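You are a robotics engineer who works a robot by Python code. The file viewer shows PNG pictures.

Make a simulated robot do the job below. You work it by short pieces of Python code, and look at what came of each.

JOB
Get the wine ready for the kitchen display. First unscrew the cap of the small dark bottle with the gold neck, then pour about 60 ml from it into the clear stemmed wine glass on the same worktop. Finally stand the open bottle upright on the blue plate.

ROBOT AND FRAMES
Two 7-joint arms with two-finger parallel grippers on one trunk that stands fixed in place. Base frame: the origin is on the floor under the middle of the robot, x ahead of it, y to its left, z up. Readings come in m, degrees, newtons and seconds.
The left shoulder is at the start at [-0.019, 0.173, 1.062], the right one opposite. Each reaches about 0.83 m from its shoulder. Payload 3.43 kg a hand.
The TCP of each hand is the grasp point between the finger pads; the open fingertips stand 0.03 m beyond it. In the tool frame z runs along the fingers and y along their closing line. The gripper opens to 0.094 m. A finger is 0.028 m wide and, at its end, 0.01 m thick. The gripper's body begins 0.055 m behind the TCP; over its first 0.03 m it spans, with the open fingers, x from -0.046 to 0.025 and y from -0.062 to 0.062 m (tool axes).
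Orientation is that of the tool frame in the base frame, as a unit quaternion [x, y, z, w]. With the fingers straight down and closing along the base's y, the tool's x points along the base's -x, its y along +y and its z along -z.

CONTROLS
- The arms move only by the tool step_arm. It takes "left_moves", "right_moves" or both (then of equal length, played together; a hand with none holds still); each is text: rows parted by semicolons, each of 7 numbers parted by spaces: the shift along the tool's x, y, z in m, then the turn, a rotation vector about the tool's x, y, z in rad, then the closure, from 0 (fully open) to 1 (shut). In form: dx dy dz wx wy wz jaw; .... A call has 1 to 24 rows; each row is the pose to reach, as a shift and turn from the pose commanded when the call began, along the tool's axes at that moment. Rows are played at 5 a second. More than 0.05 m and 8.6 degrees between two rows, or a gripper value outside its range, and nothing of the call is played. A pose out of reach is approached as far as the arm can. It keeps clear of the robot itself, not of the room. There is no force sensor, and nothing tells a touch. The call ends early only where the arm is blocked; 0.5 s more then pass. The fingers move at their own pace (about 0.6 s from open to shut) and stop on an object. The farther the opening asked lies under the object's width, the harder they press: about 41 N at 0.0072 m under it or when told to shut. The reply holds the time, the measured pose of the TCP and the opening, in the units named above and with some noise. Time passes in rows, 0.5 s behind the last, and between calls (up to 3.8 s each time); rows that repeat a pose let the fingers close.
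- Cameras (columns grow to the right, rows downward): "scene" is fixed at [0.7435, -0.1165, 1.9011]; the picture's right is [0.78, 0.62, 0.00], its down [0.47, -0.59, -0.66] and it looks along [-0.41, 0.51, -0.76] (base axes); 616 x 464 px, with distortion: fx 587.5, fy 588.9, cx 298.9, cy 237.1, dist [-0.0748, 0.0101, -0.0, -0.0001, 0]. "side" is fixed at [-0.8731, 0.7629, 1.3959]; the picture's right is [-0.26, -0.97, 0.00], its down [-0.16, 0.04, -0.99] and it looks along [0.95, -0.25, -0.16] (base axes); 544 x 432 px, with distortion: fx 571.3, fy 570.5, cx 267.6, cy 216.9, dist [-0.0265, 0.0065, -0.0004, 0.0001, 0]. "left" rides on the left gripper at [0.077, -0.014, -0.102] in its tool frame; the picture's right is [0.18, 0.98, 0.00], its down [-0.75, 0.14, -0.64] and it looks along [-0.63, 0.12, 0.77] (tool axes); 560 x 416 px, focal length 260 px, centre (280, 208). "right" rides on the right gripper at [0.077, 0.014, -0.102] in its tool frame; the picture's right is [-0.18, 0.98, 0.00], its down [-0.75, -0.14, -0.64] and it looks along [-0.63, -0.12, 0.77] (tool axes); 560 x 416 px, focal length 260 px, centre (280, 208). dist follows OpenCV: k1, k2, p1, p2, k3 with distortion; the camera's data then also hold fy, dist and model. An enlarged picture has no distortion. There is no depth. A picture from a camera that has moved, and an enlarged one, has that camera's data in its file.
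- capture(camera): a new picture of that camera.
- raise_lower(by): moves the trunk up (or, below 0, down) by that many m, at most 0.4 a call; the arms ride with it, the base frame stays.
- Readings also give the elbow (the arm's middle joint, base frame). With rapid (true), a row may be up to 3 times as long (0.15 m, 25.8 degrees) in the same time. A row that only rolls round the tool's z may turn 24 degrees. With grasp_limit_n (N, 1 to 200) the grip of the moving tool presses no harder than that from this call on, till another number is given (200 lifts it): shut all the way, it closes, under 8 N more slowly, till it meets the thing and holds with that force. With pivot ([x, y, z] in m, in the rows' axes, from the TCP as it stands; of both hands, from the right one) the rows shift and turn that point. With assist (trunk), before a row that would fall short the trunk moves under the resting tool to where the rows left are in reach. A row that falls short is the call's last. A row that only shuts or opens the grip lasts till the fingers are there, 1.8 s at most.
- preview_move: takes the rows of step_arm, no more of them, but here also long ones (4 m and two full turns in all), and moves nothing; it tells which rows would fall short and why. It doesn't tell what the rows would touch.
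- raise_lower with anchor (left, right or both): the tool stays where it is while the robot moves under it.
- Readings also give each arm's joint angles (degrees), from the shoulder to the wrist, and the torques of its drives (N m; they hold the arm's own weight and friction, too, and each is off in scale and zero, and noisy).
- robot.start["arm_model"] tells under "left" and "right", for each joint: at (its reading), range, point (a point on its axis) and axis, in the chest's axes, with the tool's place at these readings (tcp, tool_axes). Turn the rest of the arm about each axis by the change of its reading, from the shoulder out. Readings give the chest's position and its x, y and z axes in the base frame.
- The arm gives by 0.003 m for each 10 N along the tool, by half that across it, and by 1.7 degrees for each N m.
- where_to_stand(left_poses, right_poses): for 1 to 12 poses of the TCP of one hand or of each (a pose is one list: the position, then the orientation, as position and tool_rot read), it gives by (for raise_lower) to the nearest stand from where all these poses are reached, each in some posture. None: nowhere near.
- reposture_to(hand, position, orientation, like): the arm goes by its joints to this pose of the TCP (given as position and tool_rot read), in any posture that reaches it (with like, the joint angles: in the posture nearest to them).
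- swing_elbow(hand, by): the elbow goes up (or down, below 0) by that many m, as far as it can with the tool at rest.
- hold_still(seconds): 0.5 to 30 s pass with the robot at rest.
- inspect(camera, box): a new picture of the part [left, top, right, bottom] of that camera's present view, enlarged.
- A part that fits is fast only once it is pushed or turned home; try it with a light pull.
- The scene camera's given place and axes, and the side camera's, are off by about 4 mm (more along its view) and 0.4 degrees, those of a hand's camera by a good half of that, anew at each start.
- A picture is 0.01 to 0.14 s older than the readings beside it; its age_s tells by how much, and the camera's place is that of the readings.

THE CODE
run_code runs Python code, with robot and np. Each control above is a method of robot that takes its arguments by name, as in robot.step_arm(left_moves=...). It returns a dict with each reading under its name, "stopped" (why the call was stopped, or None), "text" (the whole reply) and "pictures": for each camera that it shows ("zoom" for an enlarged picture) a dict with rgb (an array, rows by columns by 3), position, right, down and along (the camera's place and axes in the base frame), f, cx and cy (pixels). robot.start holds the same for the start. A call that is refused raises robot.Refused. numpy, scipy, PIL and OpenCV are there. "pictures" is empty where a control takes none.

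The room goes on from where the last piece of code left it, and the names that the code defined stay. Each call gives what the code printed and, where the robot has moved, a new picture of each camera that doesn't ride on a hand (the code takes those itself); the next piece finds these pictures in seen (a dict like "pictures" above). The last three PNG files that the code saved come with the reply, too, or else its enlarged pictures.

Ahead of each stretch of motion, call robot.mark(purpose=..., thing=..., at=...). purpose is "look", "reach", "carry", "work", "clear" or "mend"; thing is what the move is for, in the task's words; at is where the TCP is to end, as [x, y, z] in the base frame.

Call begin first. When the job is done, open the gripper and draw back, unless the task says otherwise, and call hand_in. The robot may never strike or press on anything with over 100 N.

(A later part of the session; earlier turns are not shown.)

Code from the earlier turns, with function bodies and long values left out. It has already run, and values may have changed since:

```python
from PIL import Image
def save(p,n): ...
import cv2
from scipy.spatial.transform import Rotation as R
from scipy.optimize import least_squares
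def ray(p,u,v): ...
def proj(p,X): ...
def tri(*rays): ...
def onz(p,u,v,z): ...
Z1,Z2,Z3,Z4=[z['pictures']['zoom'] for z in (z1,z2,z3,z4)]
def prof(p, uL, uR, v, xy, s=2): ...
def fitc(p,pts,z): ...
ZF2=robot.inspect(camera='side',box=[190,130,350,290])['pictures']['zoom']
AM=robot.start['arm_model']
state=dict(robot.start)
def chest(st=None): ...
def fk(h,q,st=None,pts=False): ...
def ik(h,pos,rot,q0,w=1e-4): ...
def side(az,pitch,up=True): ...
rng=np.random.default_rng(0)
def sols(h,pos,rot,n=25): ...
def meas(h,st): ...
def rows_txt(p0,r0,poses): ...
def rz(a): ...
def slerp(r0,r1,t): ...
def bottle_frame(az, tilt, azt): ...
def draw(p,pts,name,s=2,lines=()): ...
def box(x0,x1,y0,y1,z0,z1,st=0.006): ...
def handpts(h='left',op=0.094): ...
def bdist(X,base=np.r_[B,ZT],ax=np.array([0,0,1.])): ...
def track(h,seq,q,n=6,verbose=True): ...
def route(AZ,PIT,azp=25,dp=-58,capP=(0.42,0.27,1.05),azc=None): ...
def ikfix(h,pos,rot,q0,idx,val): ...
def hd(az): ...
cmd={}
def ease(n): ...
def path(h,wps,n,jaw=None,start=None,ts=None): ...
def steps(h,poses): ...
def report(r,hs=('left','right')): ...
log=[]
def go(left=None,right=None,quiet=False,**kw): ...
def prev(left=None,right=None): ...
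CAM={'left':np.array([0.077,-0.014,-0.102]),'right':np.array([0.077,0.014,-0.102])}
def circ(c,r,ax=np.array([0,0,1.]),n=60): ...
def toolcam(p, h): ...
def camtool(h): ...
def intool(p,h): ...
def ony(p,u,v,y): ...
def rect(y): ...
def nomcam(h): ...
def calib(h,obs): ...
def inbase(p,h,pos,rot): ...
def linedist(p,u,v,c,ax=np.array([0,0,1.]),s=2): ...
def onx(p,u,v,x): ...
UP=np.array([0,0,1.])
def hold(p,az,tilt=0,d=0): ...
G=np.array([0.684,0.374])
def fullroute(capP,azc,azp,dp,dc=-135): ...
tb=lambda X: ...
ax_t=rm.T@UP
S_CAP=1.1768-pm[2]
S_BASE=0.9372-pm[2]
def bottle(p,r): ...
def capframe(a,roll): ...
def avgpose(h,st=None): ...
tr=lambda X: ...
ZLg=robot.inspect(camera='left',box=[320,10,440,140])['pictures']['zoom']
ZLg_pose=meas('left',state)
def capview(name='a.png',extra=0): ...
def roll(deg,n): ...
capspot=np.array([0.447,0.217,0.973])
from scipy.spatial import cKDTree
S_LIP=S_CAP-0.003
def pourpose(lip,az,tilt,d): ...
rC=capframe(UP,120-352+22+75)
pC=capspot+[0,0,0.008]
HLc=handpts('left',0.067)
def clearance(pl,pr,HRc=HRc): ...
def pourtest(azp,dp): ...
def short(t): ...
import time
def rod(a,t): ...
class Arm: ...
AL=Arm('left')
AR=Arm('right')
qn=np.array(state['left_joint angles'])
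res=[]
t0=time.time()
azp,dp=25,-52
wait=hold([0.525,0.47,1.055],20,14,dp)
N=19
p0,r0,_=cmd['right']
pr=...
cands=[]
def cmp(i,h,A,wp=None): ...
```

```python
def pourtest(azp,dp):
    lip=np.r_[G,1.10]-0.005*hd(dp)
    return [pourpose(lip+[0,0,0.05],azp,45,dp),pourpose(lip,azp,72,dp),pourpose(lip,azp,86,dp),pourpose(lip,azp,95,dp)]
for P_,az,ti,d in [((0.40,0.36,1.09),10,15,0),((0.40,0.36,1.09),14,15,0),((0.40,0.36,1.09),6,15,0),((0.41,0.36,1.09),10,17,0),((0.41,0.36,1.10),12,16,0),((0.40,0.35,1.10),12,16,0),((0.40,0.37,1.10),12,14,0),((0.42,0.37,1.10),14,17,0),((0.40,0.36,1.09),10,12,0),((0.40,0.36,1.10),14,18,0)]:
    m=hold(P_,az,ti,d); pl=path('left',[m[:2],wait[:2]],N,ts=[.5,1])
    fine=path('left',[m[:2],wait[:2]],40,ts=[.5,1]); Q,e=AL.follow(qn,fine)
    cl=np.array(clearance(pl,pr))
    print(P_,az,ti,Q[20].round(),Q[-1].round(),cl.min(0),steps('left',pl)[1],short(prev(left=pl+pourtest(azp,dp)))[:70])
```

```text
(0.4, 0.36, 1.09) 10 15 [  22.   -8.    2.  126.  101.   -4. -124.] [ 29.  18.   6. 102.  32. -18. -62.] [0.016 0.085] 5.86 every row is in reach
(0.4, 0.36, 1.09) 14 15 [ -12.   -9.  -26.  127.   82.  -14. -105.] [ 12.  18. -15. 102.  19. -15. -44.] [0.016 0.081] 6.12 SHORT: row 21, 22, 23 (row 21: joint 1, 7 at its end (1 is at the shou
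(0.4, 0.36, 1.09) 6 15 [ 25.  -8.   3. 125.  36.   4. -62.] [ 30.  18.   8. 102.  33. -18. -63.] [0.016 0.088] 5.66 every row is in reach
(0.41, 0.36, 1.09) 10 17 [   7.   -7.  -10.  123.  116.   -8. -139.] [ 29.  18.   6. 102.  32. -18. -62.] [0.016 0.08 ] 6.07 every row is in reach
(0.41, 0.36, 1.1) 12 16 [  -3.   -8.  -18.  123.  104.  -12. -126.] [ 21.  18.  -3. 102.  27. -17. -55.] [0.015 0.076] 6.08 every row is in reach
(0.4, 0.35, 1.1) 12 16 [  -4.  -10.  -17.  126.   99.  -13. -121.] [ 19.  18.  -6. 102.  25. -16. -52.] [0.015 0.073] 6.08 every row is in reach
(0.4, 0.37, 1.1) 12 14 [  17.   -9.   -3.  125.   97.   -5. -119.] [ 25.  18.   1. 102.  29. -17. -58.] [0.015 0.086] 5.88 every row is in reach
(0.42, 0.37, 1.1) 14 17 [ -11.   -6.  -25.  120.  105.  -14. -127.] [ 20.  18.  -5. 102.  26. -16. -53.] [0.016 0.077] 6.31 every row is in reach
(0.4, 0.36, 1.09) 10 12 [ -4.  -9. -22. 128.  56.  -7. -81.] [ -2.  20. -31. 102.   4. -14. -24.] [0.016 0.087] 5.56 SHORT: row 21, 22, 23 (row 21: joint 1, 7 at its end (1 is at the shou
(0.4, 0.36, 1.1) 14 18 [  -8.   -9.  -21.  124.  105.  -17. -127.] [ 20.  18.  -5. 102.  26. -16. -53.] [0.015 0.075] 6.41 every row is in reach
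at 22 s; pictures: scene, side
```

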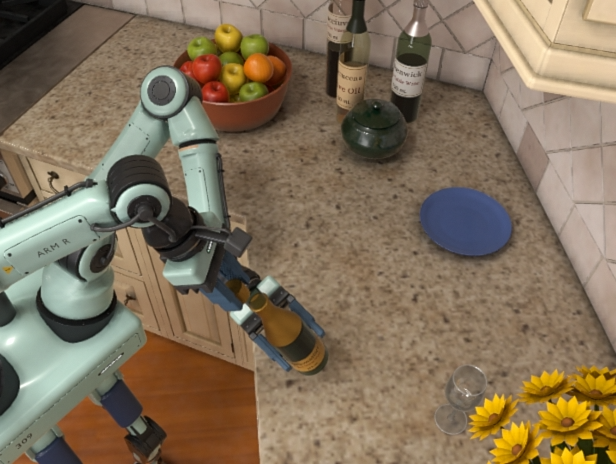

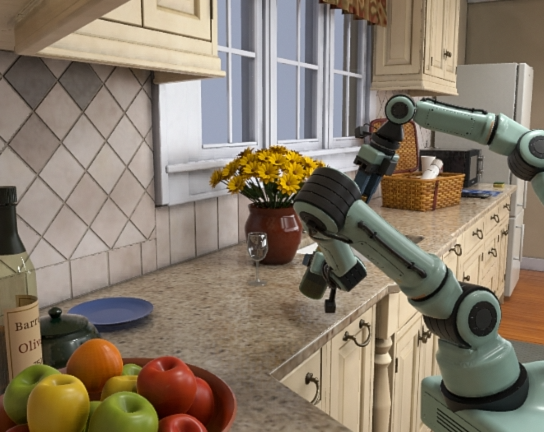

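```python
N=22
m=hold((0.40,0.363,1.092),7.5,16,0); pl=path('left',[m[:2],wait[:2]],N,ts=[.5,1])
p0,r0,_=cmd['right']
pr=path('right',[(np.array([0.385,0.155,1.20]),slerp(r0,rC,0.35)),(np.array([0.438,0.200,1.04]),slerp(r0,rC,0.9)),(pC,rC)],N,ts=[0.33,0.8,1.0])
Q,e=AL.follow(qn,pl,it=4); print(Q.round()[1::2],np.abs(np.diff(Q,axis=0)).max())
cl=np.array(clearance(pl,pr)); print(cl[:,0],cl[:,1].min())
t1=prev(left=pl+pourtest(azp,dp)[1:3]);t2=prev(right=pr);t3=prev(left=pl,right=pr);print(t1,t2,t3)
assert all('every row' in t for t in (t1,t2,t3)) and cl.min()>0.012
robot.mark(purpose='carry',thing='cap to the worktop, open bottle toward the wine glass',at=[float(x) for x in capspot])
r=go(left=pl,right=pr); print([l for l in r['text'].split('\n') if 'reach' in l])
R2=robot.capture(camera='right')['pictures']['right']; save(R2,'r.png')
L2=robot.capture(camera='left')['pictures']['left']; save(L2,'l.png')
```

```text
[[ -76.  -24.  -89.  143.  -11.  -37.  -54.]
 [ -62.  -18.  -73.  140.   -2.  -28.  -51.]
 [ -42.  -14.  -54.  136.   14.  -16.  -54.]
 [  -9.  -10.  -25.  131.   37.   -4.  -67.]
 [  43.  -10.   21.  126.   44.    5.  -68.]
 [  48.   -9.   24.  124.   42.    5.  -65.]
 [  61.   -5.   36.  120.   35.    2.  -59.]
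 [  66.   22.   52.  142.  136.  -13. -167.]
 [ 129.  -13.  106.  113.  151.    7. -171.]
 [ 129.  -30.  147.  106.  105.   16. -115.]
 [ 104.    3.   71.  118.  164.   21. -172.]] 112.46599893843454
[0.016 0.017 0.02  0.038 0.061 0.083 0.103 0.113 0.123 0.13  0.131 0.133 0.129 0.126 0.125 0.131 0.137 0.144 0.151 0.157 0.163 0.168] 0.084
every row is in reach every row is in reach every row is in reach
left [0.5264 0.4671 1.0532] err [ 1.4 -2.9 -1.8] [0.2 0.1 0. ] open 0.0672 q [14.8, 18.0, -10.2, 101.6, 23.7, -15.7, -49.7] elb [0.1244, 0.3142, 1.3162]
right [0.4486 0.217  0.9825] err [1.6 0.  1.5] [0.4 0.1 0.2] open 0.0313 q [-41.1, 76.9, 7.1, 24.7, -24.0, 89.6, -89.7] elb [0.2252, 0.015, 1.1546]
t 28.0 stopped None chest [-0.0494, -0.0003, 1.0624]
[]
at 28 s; pictures: scene, side, r.png, l.png
```

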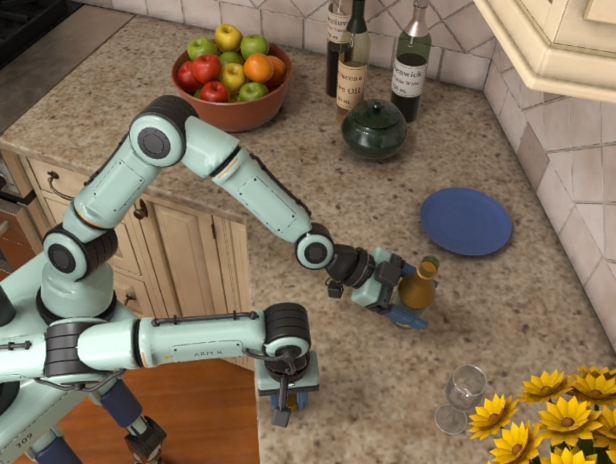

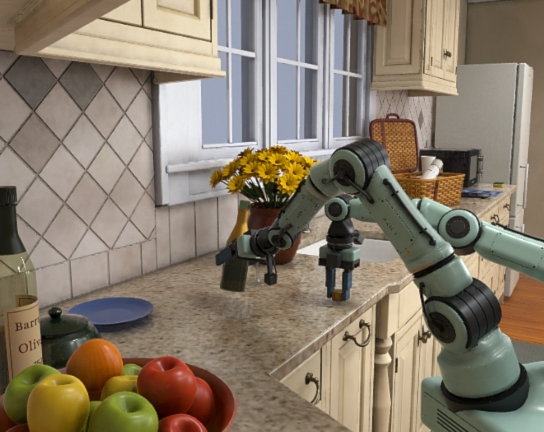

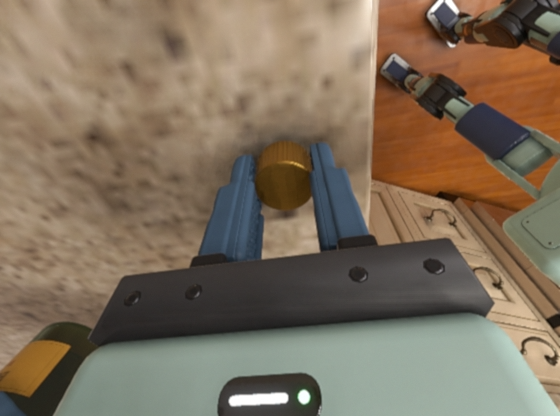

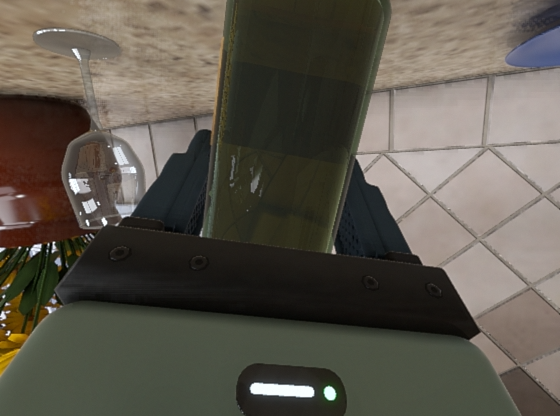

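```python
ZLg2=robot.inspect(camera='left',box=[0,10,240,250])['pictures']['zoom']; ZLg2_pose=meas('left',state)
Image.fromarray(ZLg2['rgb']).resize((1120,832),Image.BICUBIC).save('a.png')
Image.fromarray(ZLg['rgb']).resize((1120,832),Image.BICUBIC).save('b.png')
ZC=robot.inspect(camera='side',box=[300,255,390,327])['pictures']['zoom']
Image.fromarray(ZC['rgb']).resize((1088,870),Image.BICUBIC).save('c.png')
```

```text
at 28 s; pictures: a.png, b.png, c.png
```

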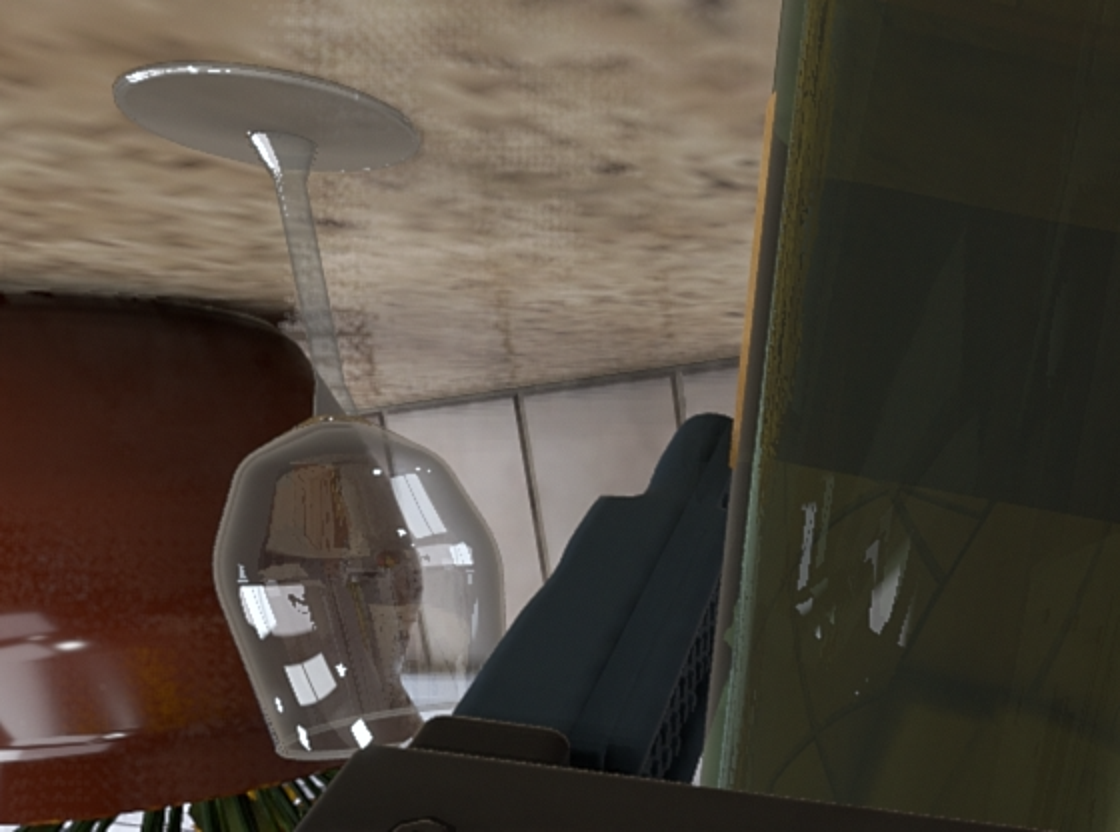

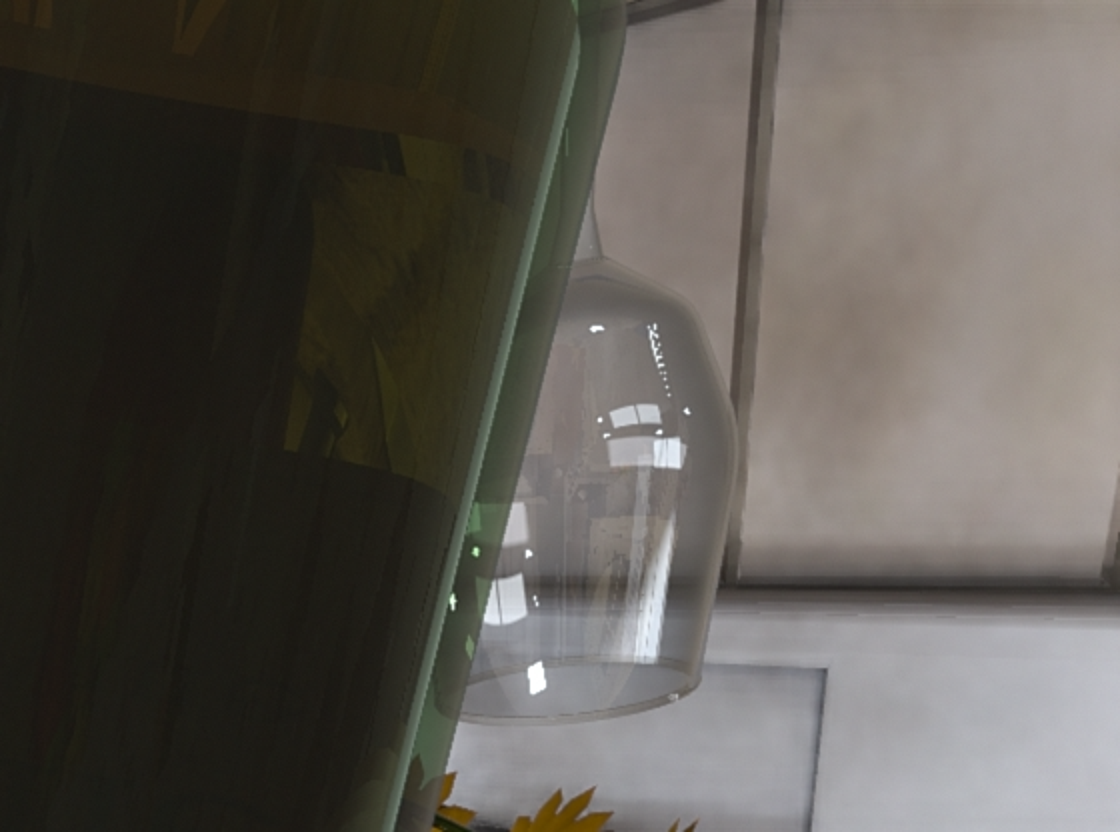

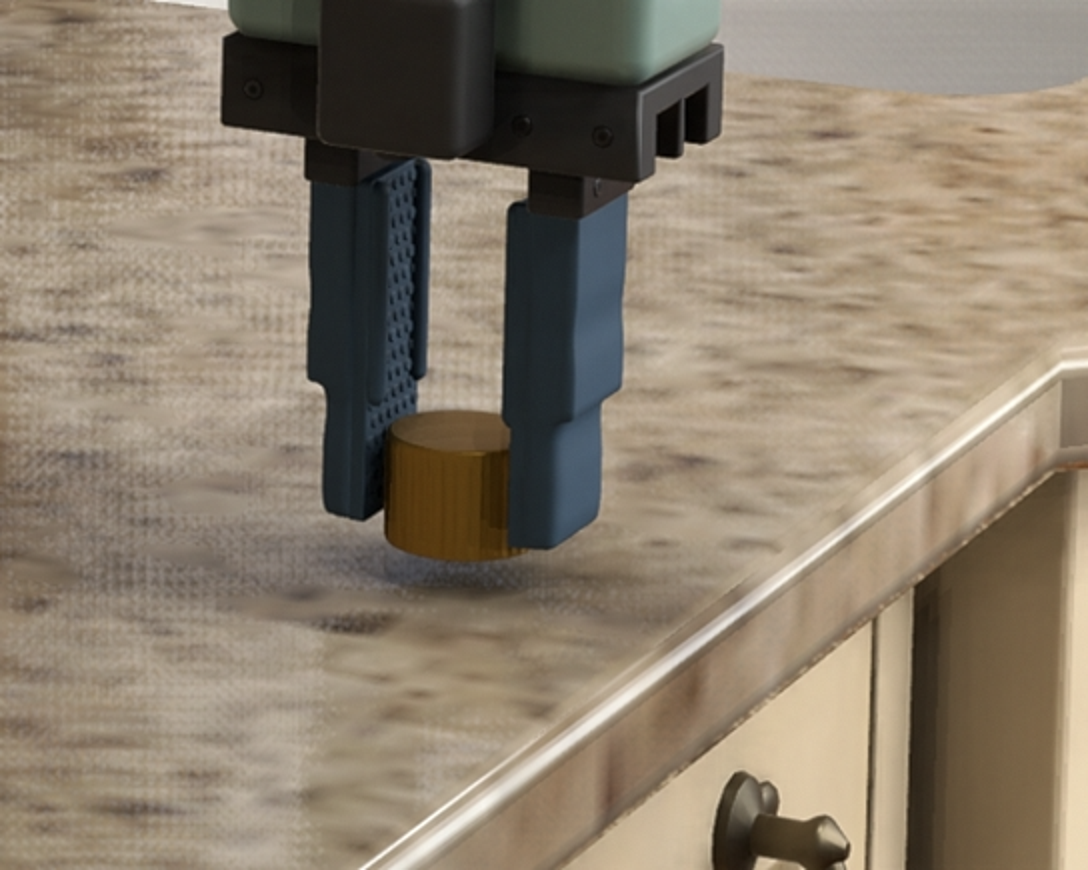

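```python
W1=inbase(ZLg2,'left',*ZLg2_pose); W2=inbase(ZLg,'left',*ZLg_pose)
def cdist(p,u,v,c,r,s=2):
    q=(proj(p,circ(c,r,n=720))+.5)*s-.5; return np.linalg.norm(q-[u,v],axis=1).min()/(p['f']*s)*np.linalg.norm(np.array(c)-p['position'])
def f(a):
    c=np.r_[a[:2],1]
    o=[linedist(W1,214,575,c)-.0302*a[3],linedist(W1,503,595,c)-.0302*a[3],linedist(W1,299,230,c),linedist(W1,324,360,c),linedist(W2,739,455,c)-.0302*a[3],linedist(W2,702,680,c)-.0264*a[3]]
    o+=[cdist(W1,u,v,[*a[:2],a[2]+0.0015],.0283*a[3]) for u,v in[(113,93),(200,62),(330,83),(420,143),(350,170)]]
    o+=[cdist(W2,u,v,[*a[:2],a[2]+.1459*a[3]],.0264*a[3]) for u,v in[(540,725),(650,710)]]+[cdist(W1,310,760,[*a[:2],a[2]+.1459*a[3]],.0264*a[3])]
    return np.r_[o,(a[3]-1)*.05]
s=least_squares(f,[.684,.374,.937,1],x_scale=[.001,.001,.001,.01],diff_step=1e-4);print(s.x,(s.fun*1000).round(1))
Gf=s.x
L=[circ([*Gf[:2],Gf[2]+z],r_) for z,r_ in[(.0015,.0283),(.1073,.0302),(.1459,.0264),(.078,.0213)]]
draw(W1,[],'a.png',lines=L);draw(W2,[],'b.png',lines=L)
print(tri(ray(Z3,327,138),ray(Z2,182.5,108)))
```

```text
[0.6768 0.373  0.9387 0.9944] [ 0.1 -1.6  0.2  0.6 -0.2 -0.2  1.2  0.9  0.4  0.2  0.9  0.8  0.9  1.1 -0.3]
(array([0.6881, 0.378 , 1.0829]), [0.002116052343643394, 0.0021160523436432065])
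at 28 s; pictures: a.png, b.png
```

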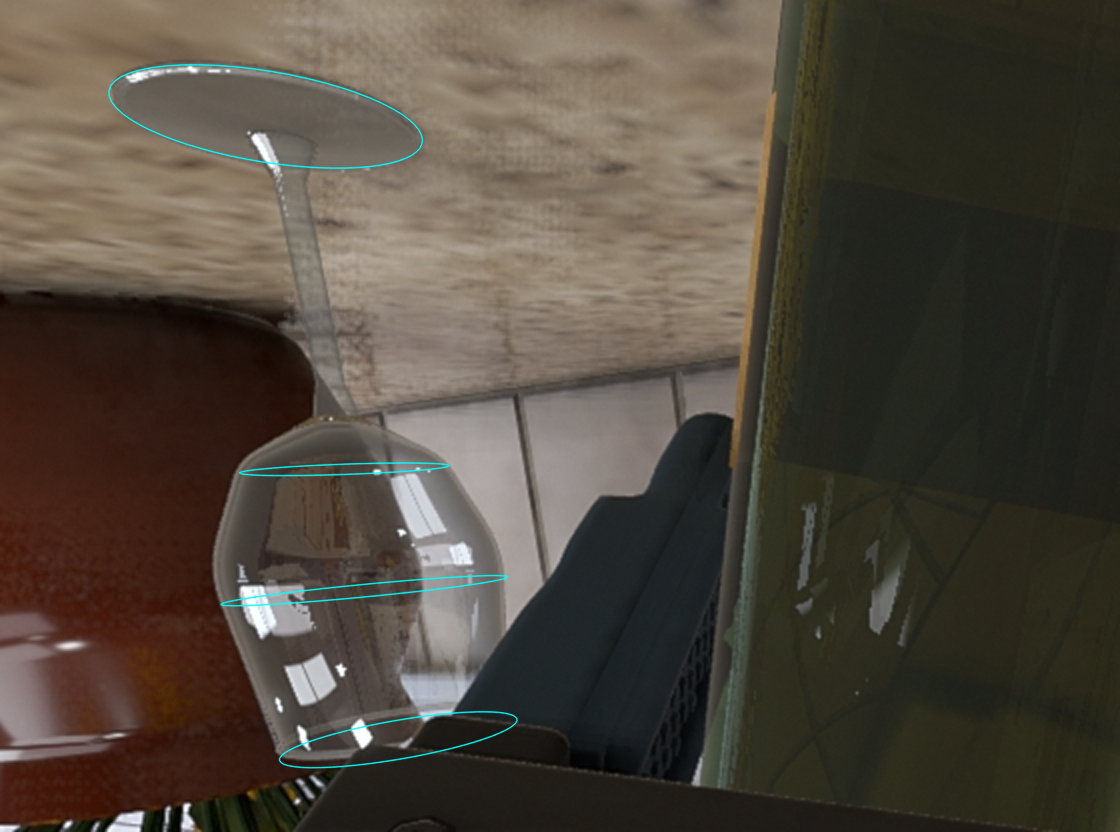

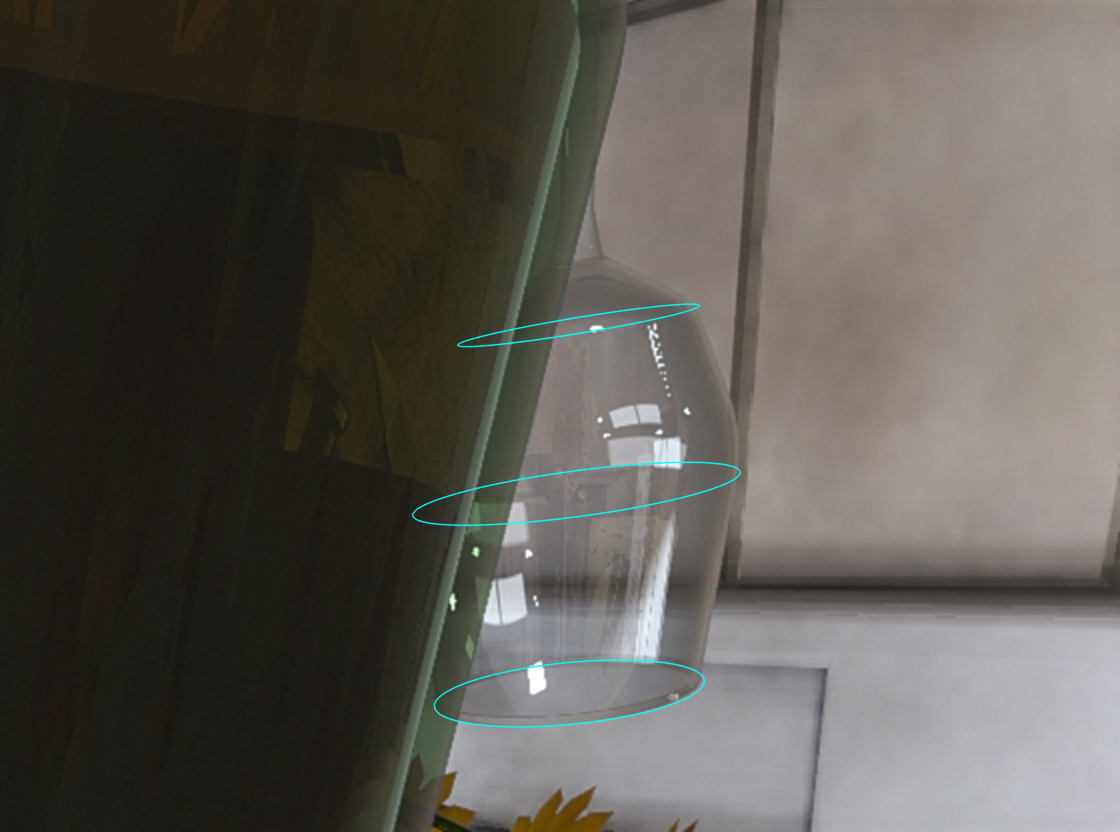

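```python
G=np.array([0.680,0.373]); ZRIM=1.084; ZT=0.9375
p0,r0,_=cmd['right']
pr=path('right',[(p0+[0,0,-0.011],r0)],3)
r=go(right=pr); print(r['right_joint torques'],log[-2]['right_joint torques'])
ZC2=robot.inspect(camera='side',box=[300,255,390,327])['pictures']['zoom']
Image.fromarray(ZC2['rgb']).resize((1088,870),Image.BICUBIC).save('c.png')
print('pot',onz(ZF2,278,352,0.936))
```

```text
right [0.4497 0.2163 0.9757] err [ 2.7 -0.7  5.7] [0.5 0.  0.2] open 0.0313 q [-40.6, 75.9, 7.0, 27.9, -24.1, 87.2, -89.2] elb [0.2291, 0.0116, 1.1586]
t 28.9 stopped None chest [-0.0494, -0.0006, 1.0625]
[-4.65, -14.4, 0.6, -2.72, 0.14, 0.37, -0.18] [-5.65, -17.87, 0.53, -4.68, -0.11, -0.05, -0.23]
pot [0.9634 0.2598 0.936 ]
at 29 s; pictures: scene, side, c.png
```

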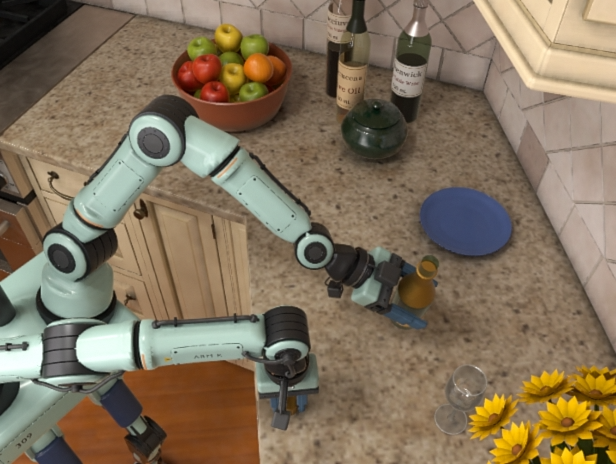

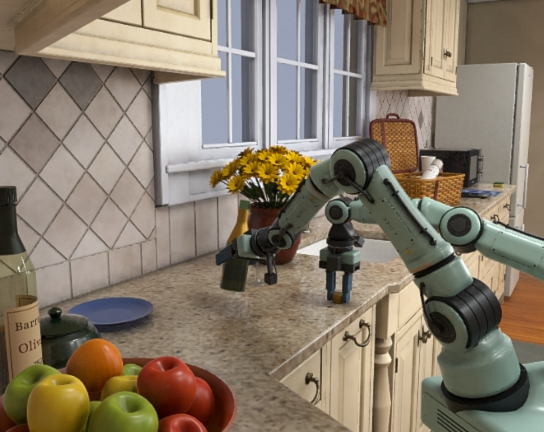

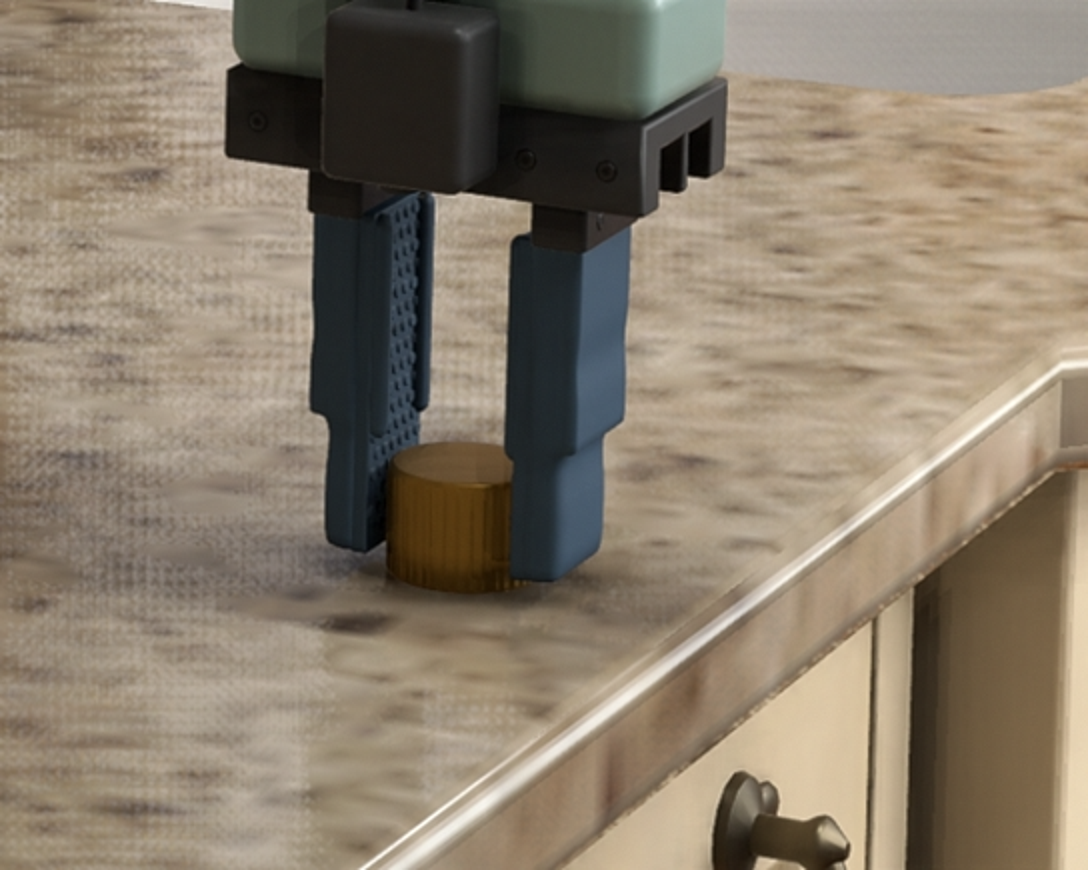

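```python
azp,dp=22,-54
lip0=np.r_[G,ZRIM+0.017]-0.006*hd(dp)
def lipat(t):
    k=np.interp(t,[30,45,55,62,68],[1.6,1.0,0.45,0.15,0])
    return lip0+k*(np.array([0,0,0.05])-0.025*hd(dp))
def pp(t): return pourpose(lipat(t),azp,t,dp)
N=20
plp=path('left',[pp(35)[:2],pp(45)[:2],pp(55)[:2]],N)
rest=[pp(t) for t in np.arange(57,86,2.)]
ql=np.array(state['left_joint angles']); QL,e=AL.follow(ql,plp+rest,it=3)
print(QL[[9,19,26,-1]].round(),e,[AL.fkj(np.radians(q))[3][[3,5]].round(3) for q in QL[[19,26,-1]]])
camV=np.array([0.505,0.035,1.085]); rV=side(66,34,False); pV=camV-rV@CAM['right']; print(pV)
p0,r0,_=cmd['right']; p0=p0+[0,0,0.004]
ret=path('right',[(p0+[0,-0.004,0.04],slerp(r0,rV,.05)),(pV,rV)],N-3,start=(p0,r0,0.45),jaw=0.0,ts=[0.2,1])
prv=[(p0,r0,0.6),(p0,r0,0.45),(p0+[0,0,.001],r0,0.45)]+ret
qr=np.array(state['right_joint angles']); QR,e=AR.follow(qr,prv,it=3); print(QR[[5,10,15,-1]].round(),e,AR.fkj(np.radians(QR[-1]))[3][[3,5]].round(3))
def capsules(A,q):
    ps=A.fkj(np.radians(q))[3]; return np.vstack([np.linspace(ps[1],ps[3],12),np.linspace(ps[3],ps[5],12)])
HRo=handpts('right')
def armclear(qL,pL_,qR,pR_):
    cl_=capsules(AL,qL);cr=capsules(AR,qR);XL=pL_[0]+HLc@pL_[1].T;XR=pR_[0]+HRo@pR_[1].T
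    T=cKDTree(XR)
    return round(min(cKDTree(cl_).query(cr)[0].min()-.11,T.query(cl_)[0].min()-.055,T.query(XL)[0].min(),cKDTree(XL).query(cr)[0].min()-.055),3)
print([float(armclear(QL[i],(plp+rest)[i],QR[min(i,N-1)],prv[min(i,N-1)])) for i in range(0,len(QL),2)])
gl=np.vstack([circ([*G,ZT+z],r_) for z,r_ in[(.0015,.0283),(.078,.0213),(.09,.026),(.1073,.0302),(.12,.029),(.133,.028),(.1459,.0264)]])
def lowglass(p,r_):
    c,a=bottle(p,r_);base=c+a*S_BASE;X=p+HLc@r_.T
    return round(float(min(base[2]-.0322*np.hypot(*a[:2]),X[:,2].min())-ZT),3),round(float(bdist(gl,base,a)),3),round(float(cKDTree(X).query(gl)[0].min()),3)
print([lowglass(*x[:2]) for x in (plp+rest)[::2]])
print(steps('left',plp),steps('right',prv),prev(right=prv),prev(left=plp,right=prv))
```

```text
[[ -16.   44.  -58.   79.   60.   -2.  -74.]
 [ -23.   61.  -80.   78.   61.    4.  -72.]
 [ -24.   71.  -93.   76.   58.    9.  -69.]
 [ -24.   77. -104.   74.   52.   14.  -69.]] 1.225247898269076e-05 [array([[0.267, 0.15 , 1.214],
       [0.472, 0.353, 1.132]]), array([[0.282, 0.121, 1.173],
       [0.482, 0.34 , 1.13 ]]), array([[0.287, 0.109, 1.149],
       [0.488, 0.331, 1.152]])]
[0.5697 0.1459 1.0918]
[[-41.  76.   7.  24. -23.  91. -89.]
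 [-36.  65.  11.  34. -17.  84. -79.]
 [-21.  53.  17.  53.  -2.  56. -63.]
 [-12.  50.  21.  64.   9.  34. -57.]] 2.8698103108175053e-06 [[ 0.252 -0.173  1.241]
 [ 0.5   -0.009  1.206]]
[0.08, 0.07, 0.059, 0.05, 0.049, 0.058, 0.075, 0.093, 0.1, 0.102, 0.101, 0.093, 0.088, 0.084, 0.083, 0.081, 0.08, 0.078]
[(0.027, 0.114, 0.092), (0.027, 0.101, 0.08), (0.026, 0.086, 0.069), (0.027, 0.072, 0.063), (0.028, 0.062, 0.06), (0.029, 0.058, 0.063), (0.032, 0.053, 0.067), (0.033, 0.044, 0.068), (0.034, 0.035, 0.069), (0.034, 0.027, 0.068), (0.037, 0.021, 0.067), (0.042, 0.013, 0.066), (0.05, 0.008, 0.066), (0.061, 0.006, 0.066), (0.075, 0.007, 0.068), (0.086, 0.009, 0.07), (0.097, 0.011, 0.072), (0.109, 0.012, 0.073)]
(np.float64(0.0104), np.float64(2.71)) (np.float64(0.0171), np.float64(8.89)) every row is in reach every row is in reach
at 29 s; pictures: scene, side
```

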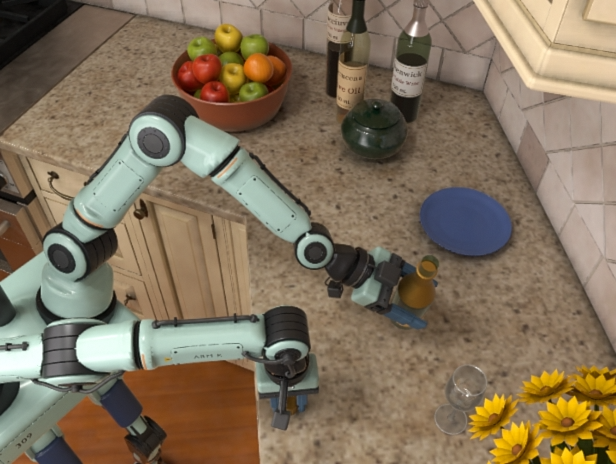

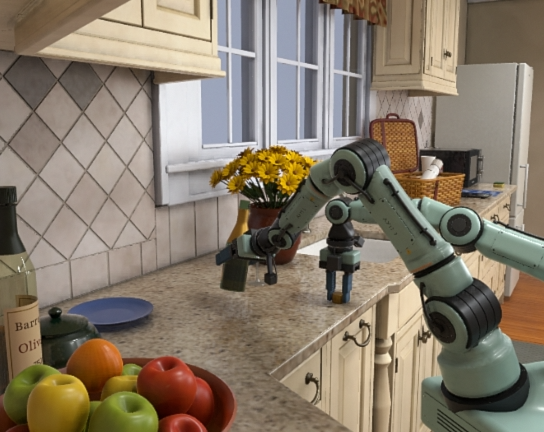

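```python
N=24
ret=path('right',[(p0+[0,-0.003,0.04],slerp(r0,rV,.05)),(pV,rV)],20,start=(p0,r0,0.45),jaw=0.0,ts=[0.17,1])
prv=[(p0,r0,0.55),(p0,r0,0.45),(p0+[0,0,.0005],r0,0.45)]+ret; prv+= [prv[-1]]*(N-len(prv))
plp=[tuple(cmd['left'])]*6+path('left',[pp(35)[:2],pp(45)[:2],pp(55)[:2]],N-6)
QL,e=AL.follow(ql,plp,it=3);QR,e2=AR.follow(qr,prv,it=3)
ac=[float(armclear(QL[i],plp[i],QR[i],prv[i])) for i in range(N)];print(ac)
capc=np.array([0.4497,0.2163,0.95]); 
print([(round(float((p+HRo@r_.T)[:,2].min()-ZT),3)) for p,r_,_ in prv])
st_=steps('right',prv);print(steps('left',plp),st_); t=prev(left=plp,right=prv);print(t)
assert 'every row' in t and min(ac)>0.05 and st_[1]<8.6
robot.mark(purpose='carry',thing='open bottle to the wine glass (right hand lets go of the cap and draws back)',at=[float(x) for x in plp[-1][0]])
r=go(left=plp,right=prv); print([l for l in r['text'].split('\n') if 'reach' in l])
R3=robot.capture(camera='right')['pictures']['right']; save(R3,'r.png')
```

```text
[0.084, 0.084, 0.084, 0.086, 0.089, 0.093, 0.091, 0.088, 0.086, 0.087, 0.087, 0.088, 0.09, 0.091, 0.092, 0.097, 0.106, 0.112, 0.11, 0.107, 0.106, 0.106, 0.107, 0.105]
[0.006, 0.006, 0.007, 0.012, 0.02, 0.03, 0.039, 0.047, 0.054, 0.061, 0.068, 0.075, 0.081, 0.088, 0.093, 0.099, 0.104, 0.109, 0.113, 0.117, 0.121, 0.124, 0.122, 0.122]
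(np.float64(0.0115), np.float64(3.01)) (np.float64(0.0141), np.float64(7.26))
every row is in reach
left [0.5942 0.4936 1.0479] err [-0.4 -0.5  1.1] [ 0.3 -0.2  0. ] open 0.0672 q [-23.3, 60.1, -79.5, 77.9, 57.9, 3.9, -70.5] elb [0.2645, 0.1493, 1.2164]
right [0.5698 0.1449 1.0941] err [ 0.1 -1.   2.3] [ 0.3 -0.1 -0.1] open 0.0933 q [-12.3, 48.9, 20.7, 64.6, 9.5, 33.7, -57.3] elb [0.2485, -0.1718, 1.2448]
t 34.2 stopped None chest [-0.0491, -0.0001, 1.064]
[]
at 34 s; pictures: scene, side, r.png
```

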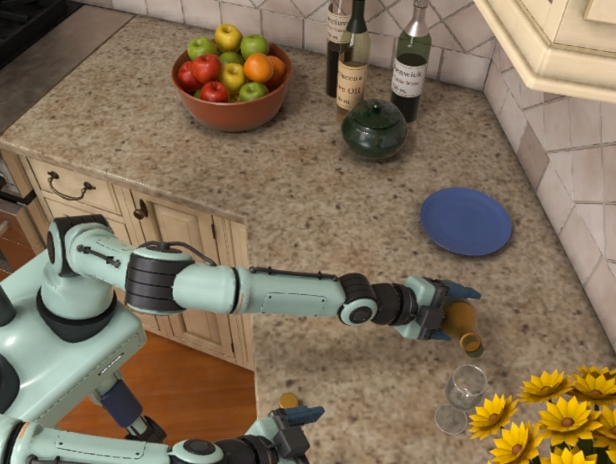

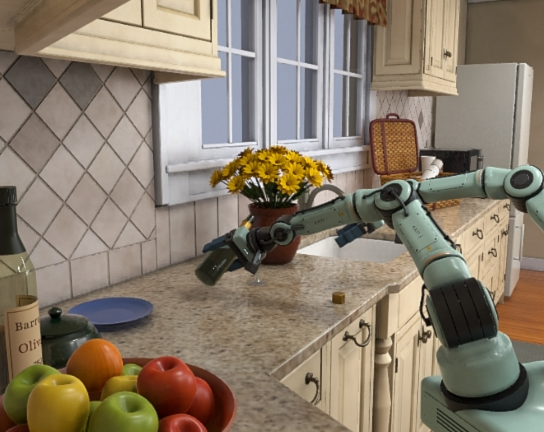

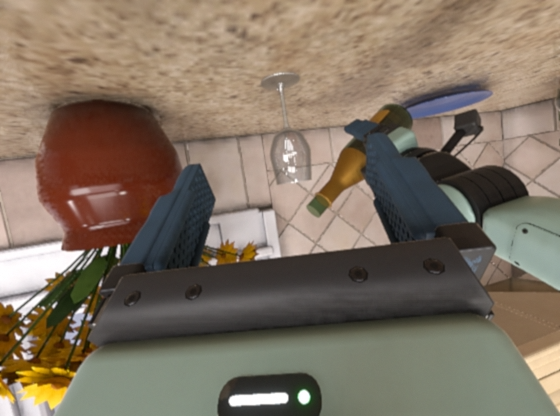

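```python
def rview(box_=(240,115,350,225),size=(900,900),f=3300.,look=None):
    Z=robot.inspect(camera='right',box=list(box_))['pictures']['zoom']
    W=inbase(Z,'right',*RV_pose)
    tgt=np.r_[G,1.066] if look is None else look
    al=tgt-W['position'];al/=np.linalg.norm(al);ri=np.cross(al,UP);ri/=np.linalg.norm(ri);dn=np.cross(al,ri)
    V={'position':W['position'],'right':ri,'down':dn,'along':al,'f':f,'cx':size[0]/2,'cy':size[1]/2}
    Ks=np.array([[W['f'],0,W['cx']],[0,W['f'],W['cy']],[0,0,1]]);Kd=np.array([[f,0,V['cx']],[0,f,V['cy']],[0,0,1]])
    H=Kd@np.array([ri,dn,al])@np.array([W['right'],W['down'],W['along']]).T@np.linalg.inv(Ks)
    V['rgb']=cv2.warpPerspective(Z['rgb'],H,size,flags=cv2.INTER_CUBIC);return V
RV_pose=meas('right',state)
V0=rview(f=2300.)
c,a=bottle(*meas('left',state))
Lg=[circ([*G,ZT+z],r_) for z,r_ in[(.1073,.0302),(.1465,.0264)]]
Lb=[circ(c+a*S_LIP,.0143,a),circ(c+a*(S_CAP-.0275),.0164,a)]
draw(V0,[],'a.png',s=1,lines=Lg+Lb); save(V0,'a0.png')
ZS0=robot.inspect(camera='scene',box=[415,325,525,425])['pictures']['zoom']
draw(ZS0,[],'b.png',lines=Lg+Lb)
```

```text
at 34 s; pictures: a.png, a0.png, b.png
```

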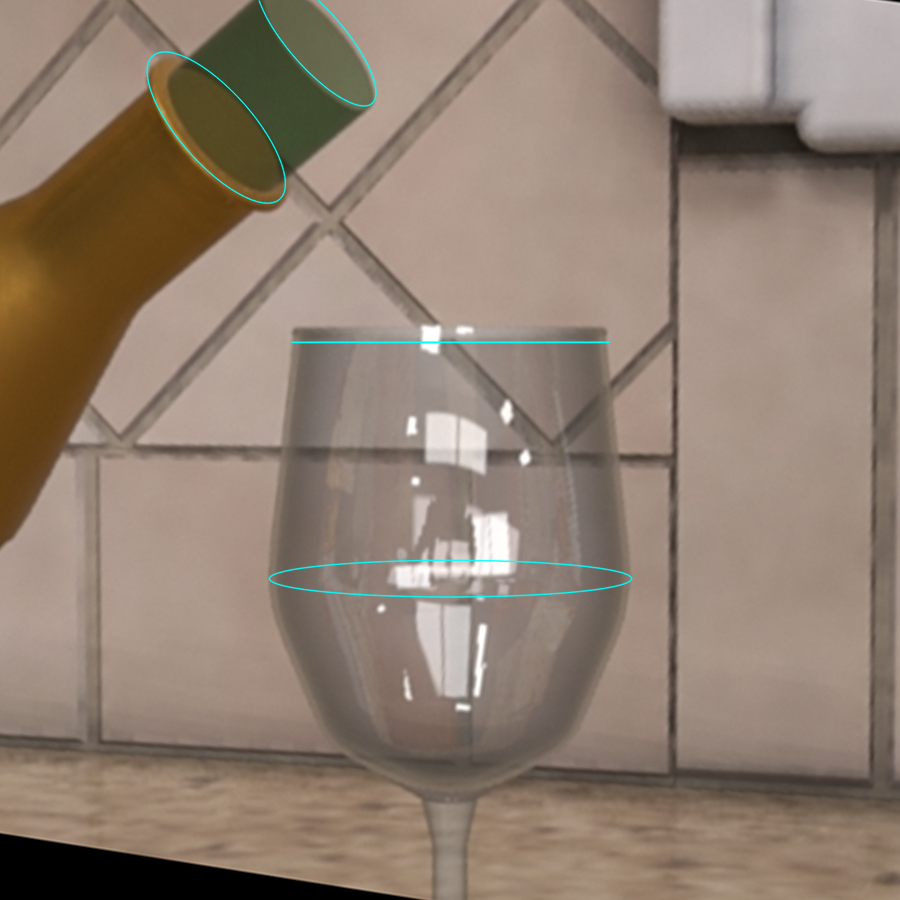

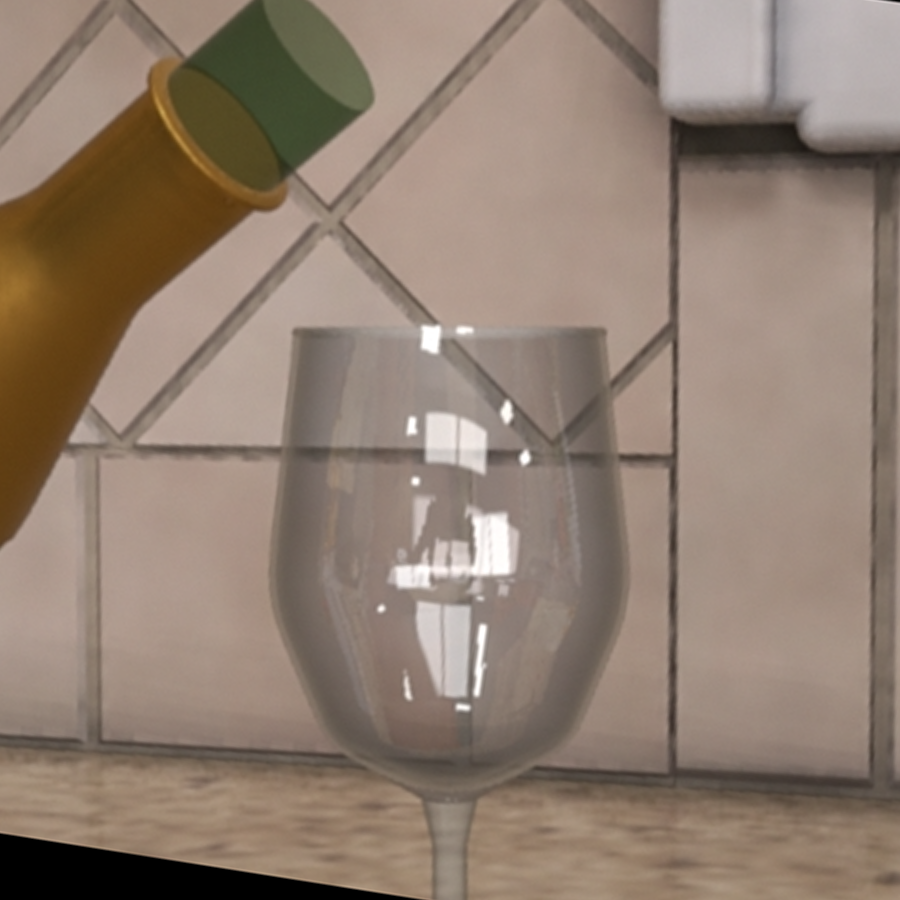

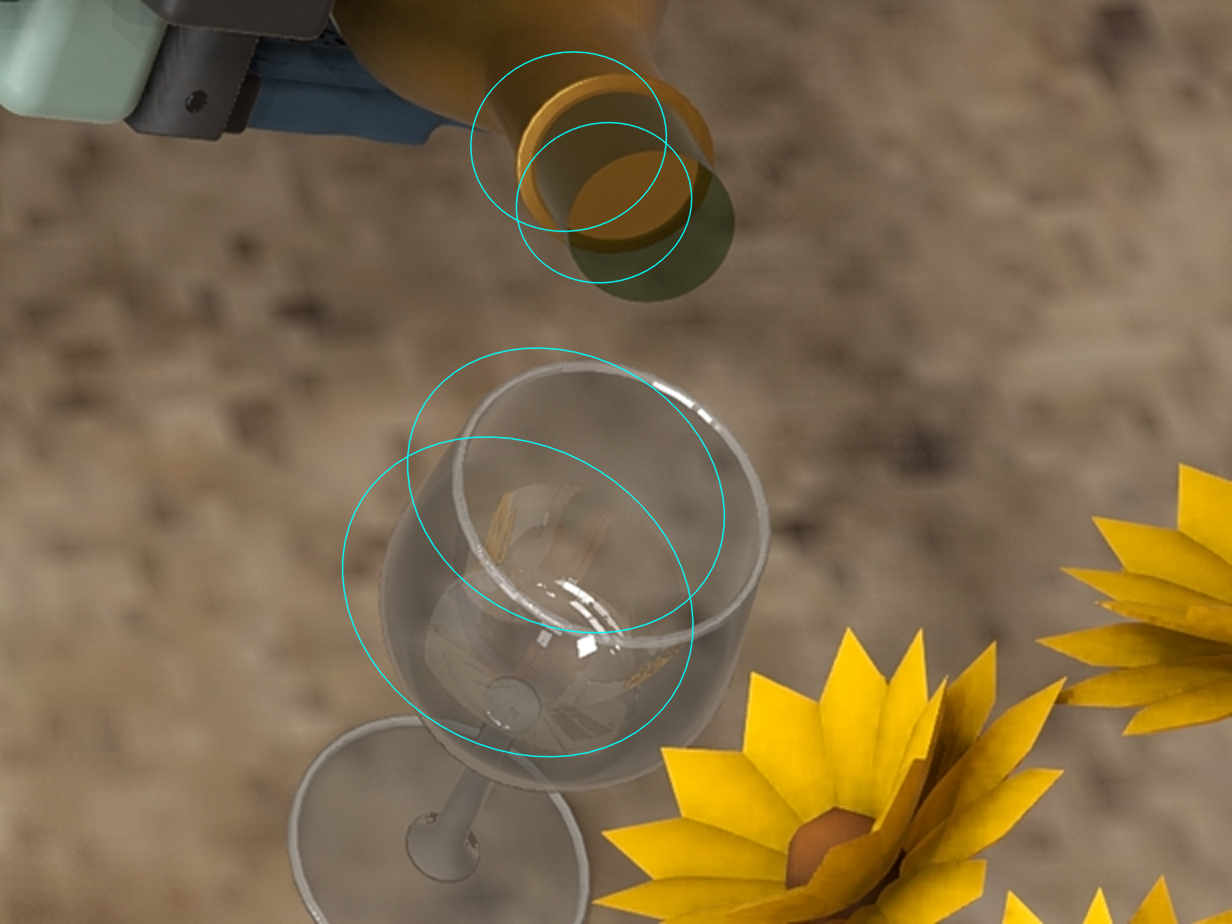

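```python
ZRIM=1.087
Vg=rview(box_=(252,112,332,192),size=(1000,1000),f=3800.,look=np.r_[G,1.046])
im=Vg['rgb'].copy()
for v in range(0,1000,50):
    cv2.line(im,(0,v),(14,v),(255,0,0),1);cv2.putText(im,str(v),(16,v+4),0,.4,(255,0,0))
    cv2.line(im,(v,0),(v,14),(255,0,0),1);cv2.putText(im,str(v),(v-10,26),0,.4,(255,0,0))
im=np.clip((im.astype(float)-60)*1.8,0,255).astype(np.uint8)
Image.fromarray(im).save('a.png')
print(np.linalg.norm(Vg['position']-np.r_[G,1.046]),Vg['position'])
```

```text
0.3848359955001186 [0.5054 0.0321 1.0836]
at 34 s; pictures: a.png
```

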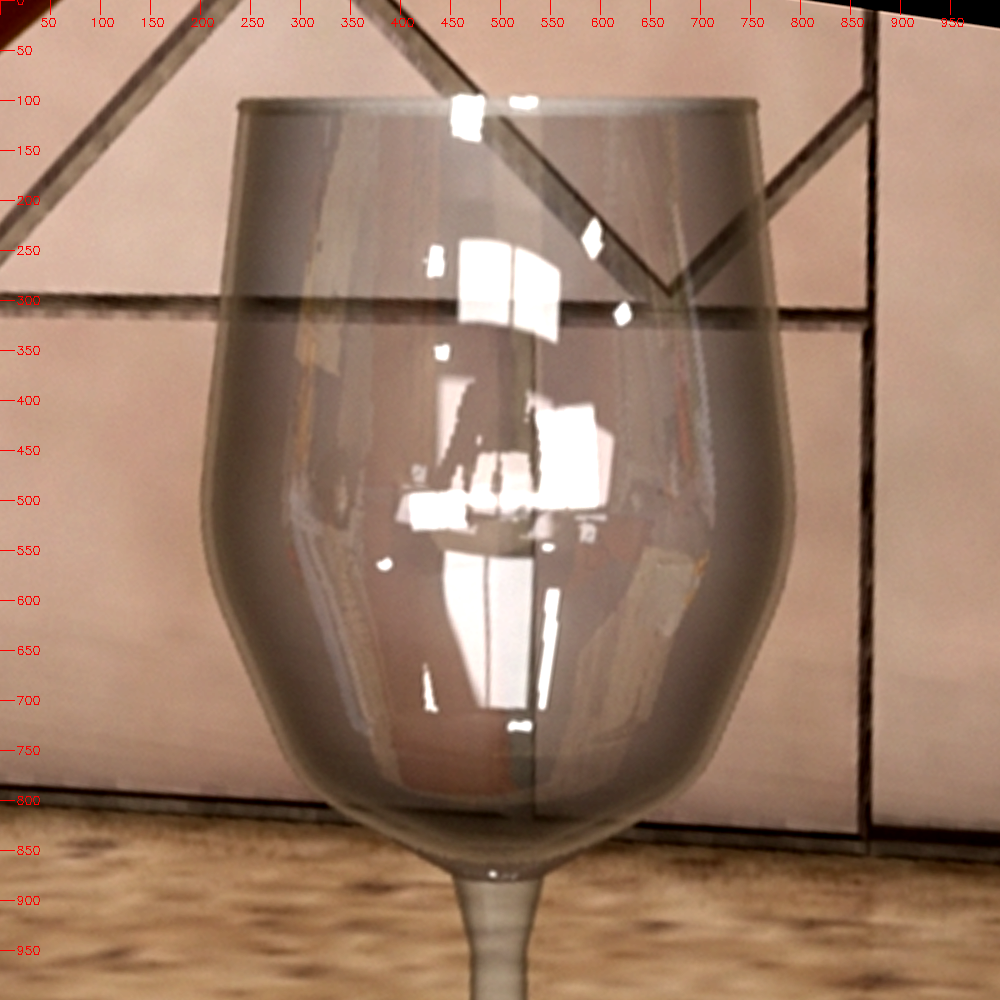

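```python
outer=[prof(Vg,a_,b_,v,G,s=1) for a_,b_,v in[(237,758,100),(201,795,500),(211,786,585),(287,710,765),(365,632,830)]]
for o in outer: print(o)
zb=prof(Vg,490,506,848,G,s=1)[1][2];print('inner bottom',zb)
gz=np.array([zb,zb+0.001]+[o[1][2] for o in outer[::-1][1:]]); gr=np.array([0,0.006]+[o[0]-0.0013 for o in outer[::-1][1:]])
def gvol(z):
    zz=np.linspace(gz[0],z,400);return np.trapezoid(np.pi*np.interp(zz,gz,gr)**2,zz)*1e6
for z in (1.015,1.02,1.03,1.035,1.04,1.043,1.045,1.047,1.05,1.055,1.0865): print(z,round(gvol(z),1))
bs=np.linspace(0.004,0.236,600); brr=np.interp(bs,[0,.1225,.176,.236],[.0297,.0297,.0118,.0118])
def bvol(t,h=0):
    t=np.radians(t); x=-.0118+((.236-bs)*np.cos(t)+h)/np.sin(t); u=np.clip(x/brr,-1,1)
    return np.trapezoid(brr**2*(np.pi/2+np.arcsin(u)+u*np.sqrt(1-u*u)),bs)*1e6
print([(t,round(bvol(t))) for t in (30,55,60,65,68,70,72,74,75,76,77,78,79,80,81,82,83)])
```

```text
(np.float64(0.026), array([0.679 , 0.3715, 1.0863]))
(np.float64(0.0299), array([0.6788, 0.371 , 1.0462]))
(np.float64(0.029), array([0.6789, 0.3711, 1.0376]))
(np.float64(0.0215), array([0.6793, 0.372 , 1.0191]))
(np.float64(0.0136), array([0.6796, 0.3726, 1.0122]))
inner bottom 1.0103
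1.015 1.1
1.02 5.8
1.03 21.9
1.035 32.2
1.04 44.1
1.043 51.5
1.045 56.6
1.047 61.7
1.05 69.3
1.055 81.6
1.0865 149.7
[(30, 429), (55, 424), (60, 423), (65, 420), (68, 419), (70, 417), (72, 411), (74, 402), (75, 395), (76, 387), (77, 378), (78, 366), (79, 352), (80, 335), (81, 314), (82, 292), (83, 268)]
at 34 s; pictures: none, as the robot has not moved
```

```python
lip0=np.r_[G,ZRIM+0.018]-0.007*hd(dp)
TILT=55.
def tiltto(t1,n,quiet=False,easef=ease):
    global TILT
    pl=[pp(TILT+(t1-TILT)*t) for t in easef(n)]
    r=go(left=pl,quiet=quiet); TILT=t1
    c,a=bottle(*meas('left',r)); print('t',r['clock'],'tilt meas',round(np.degrees(np.arccos(a[2])),2),[l for l in r['text'].split('\n') if 'reach' in l]); return r
def look(n='a.png',scene=True,lines=True):
    V=rview(box_=(240,115,350,225),f=2600.,size=(800,900),look=np.r_[G,1.066])
    draw(V,[],n,s=1,lines=[circ([*G,1.0463],.0305)[:1].repeat(2,0)]+[np.array([[*G,z]])+np.outer([0.032,0.038],V['right']) for z in (1.02,1.03,1.04,1.0463,1.055)])
    if scene: save(robot.inspect(camera='scene',box=[415,335,525,435])['pictures']['zoom'],'s'+n)
    return V
gl=gl+[0,0,0.003]
print([lowglass(*pp(t)[:2]) for t in range(56,86,3)])
print(prev(left=[pp(t) for t in range(57,90,2)]))
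robot.mark(purpose='work',thing='pour about 60 ml of wine into the wine glass',at=[float(x) for x in pp(80)[0]])
r=tiltto(72,11)
V1=look()
```

```text
[(0.04, 0.024, 0.069), (0.043, 0.018, 0.068), (0.047, 0.012, 0.066), (0.054, 0.009, 0.066), (0.061, 0.006, 0.066), (0.072, 0.008, 0.068), (0.081, 0.009, 0.07), (0.09, 0.01, 0.071), (0.098, 0.011, 0.072), (0.107, 0.013, 0.073)]
every row is in reach
left [0.5903 0.4994 1.0695] err [-0.5  0.1 -0.5] [ 0.  -0.1  0.1] open 0.0672 q [-24.8, 72.3, -95.9, 75.9, 57.6, 11.0, -70.6] elb [0.2822, 0.1192, 1.1718]
t 36.8 stopped None chest [-0.0493, 0.0, 1.0639]
t 36.8 tilt meas 72.11 []
at 37 s; pictures: scene, side, a.png, sa.png
```

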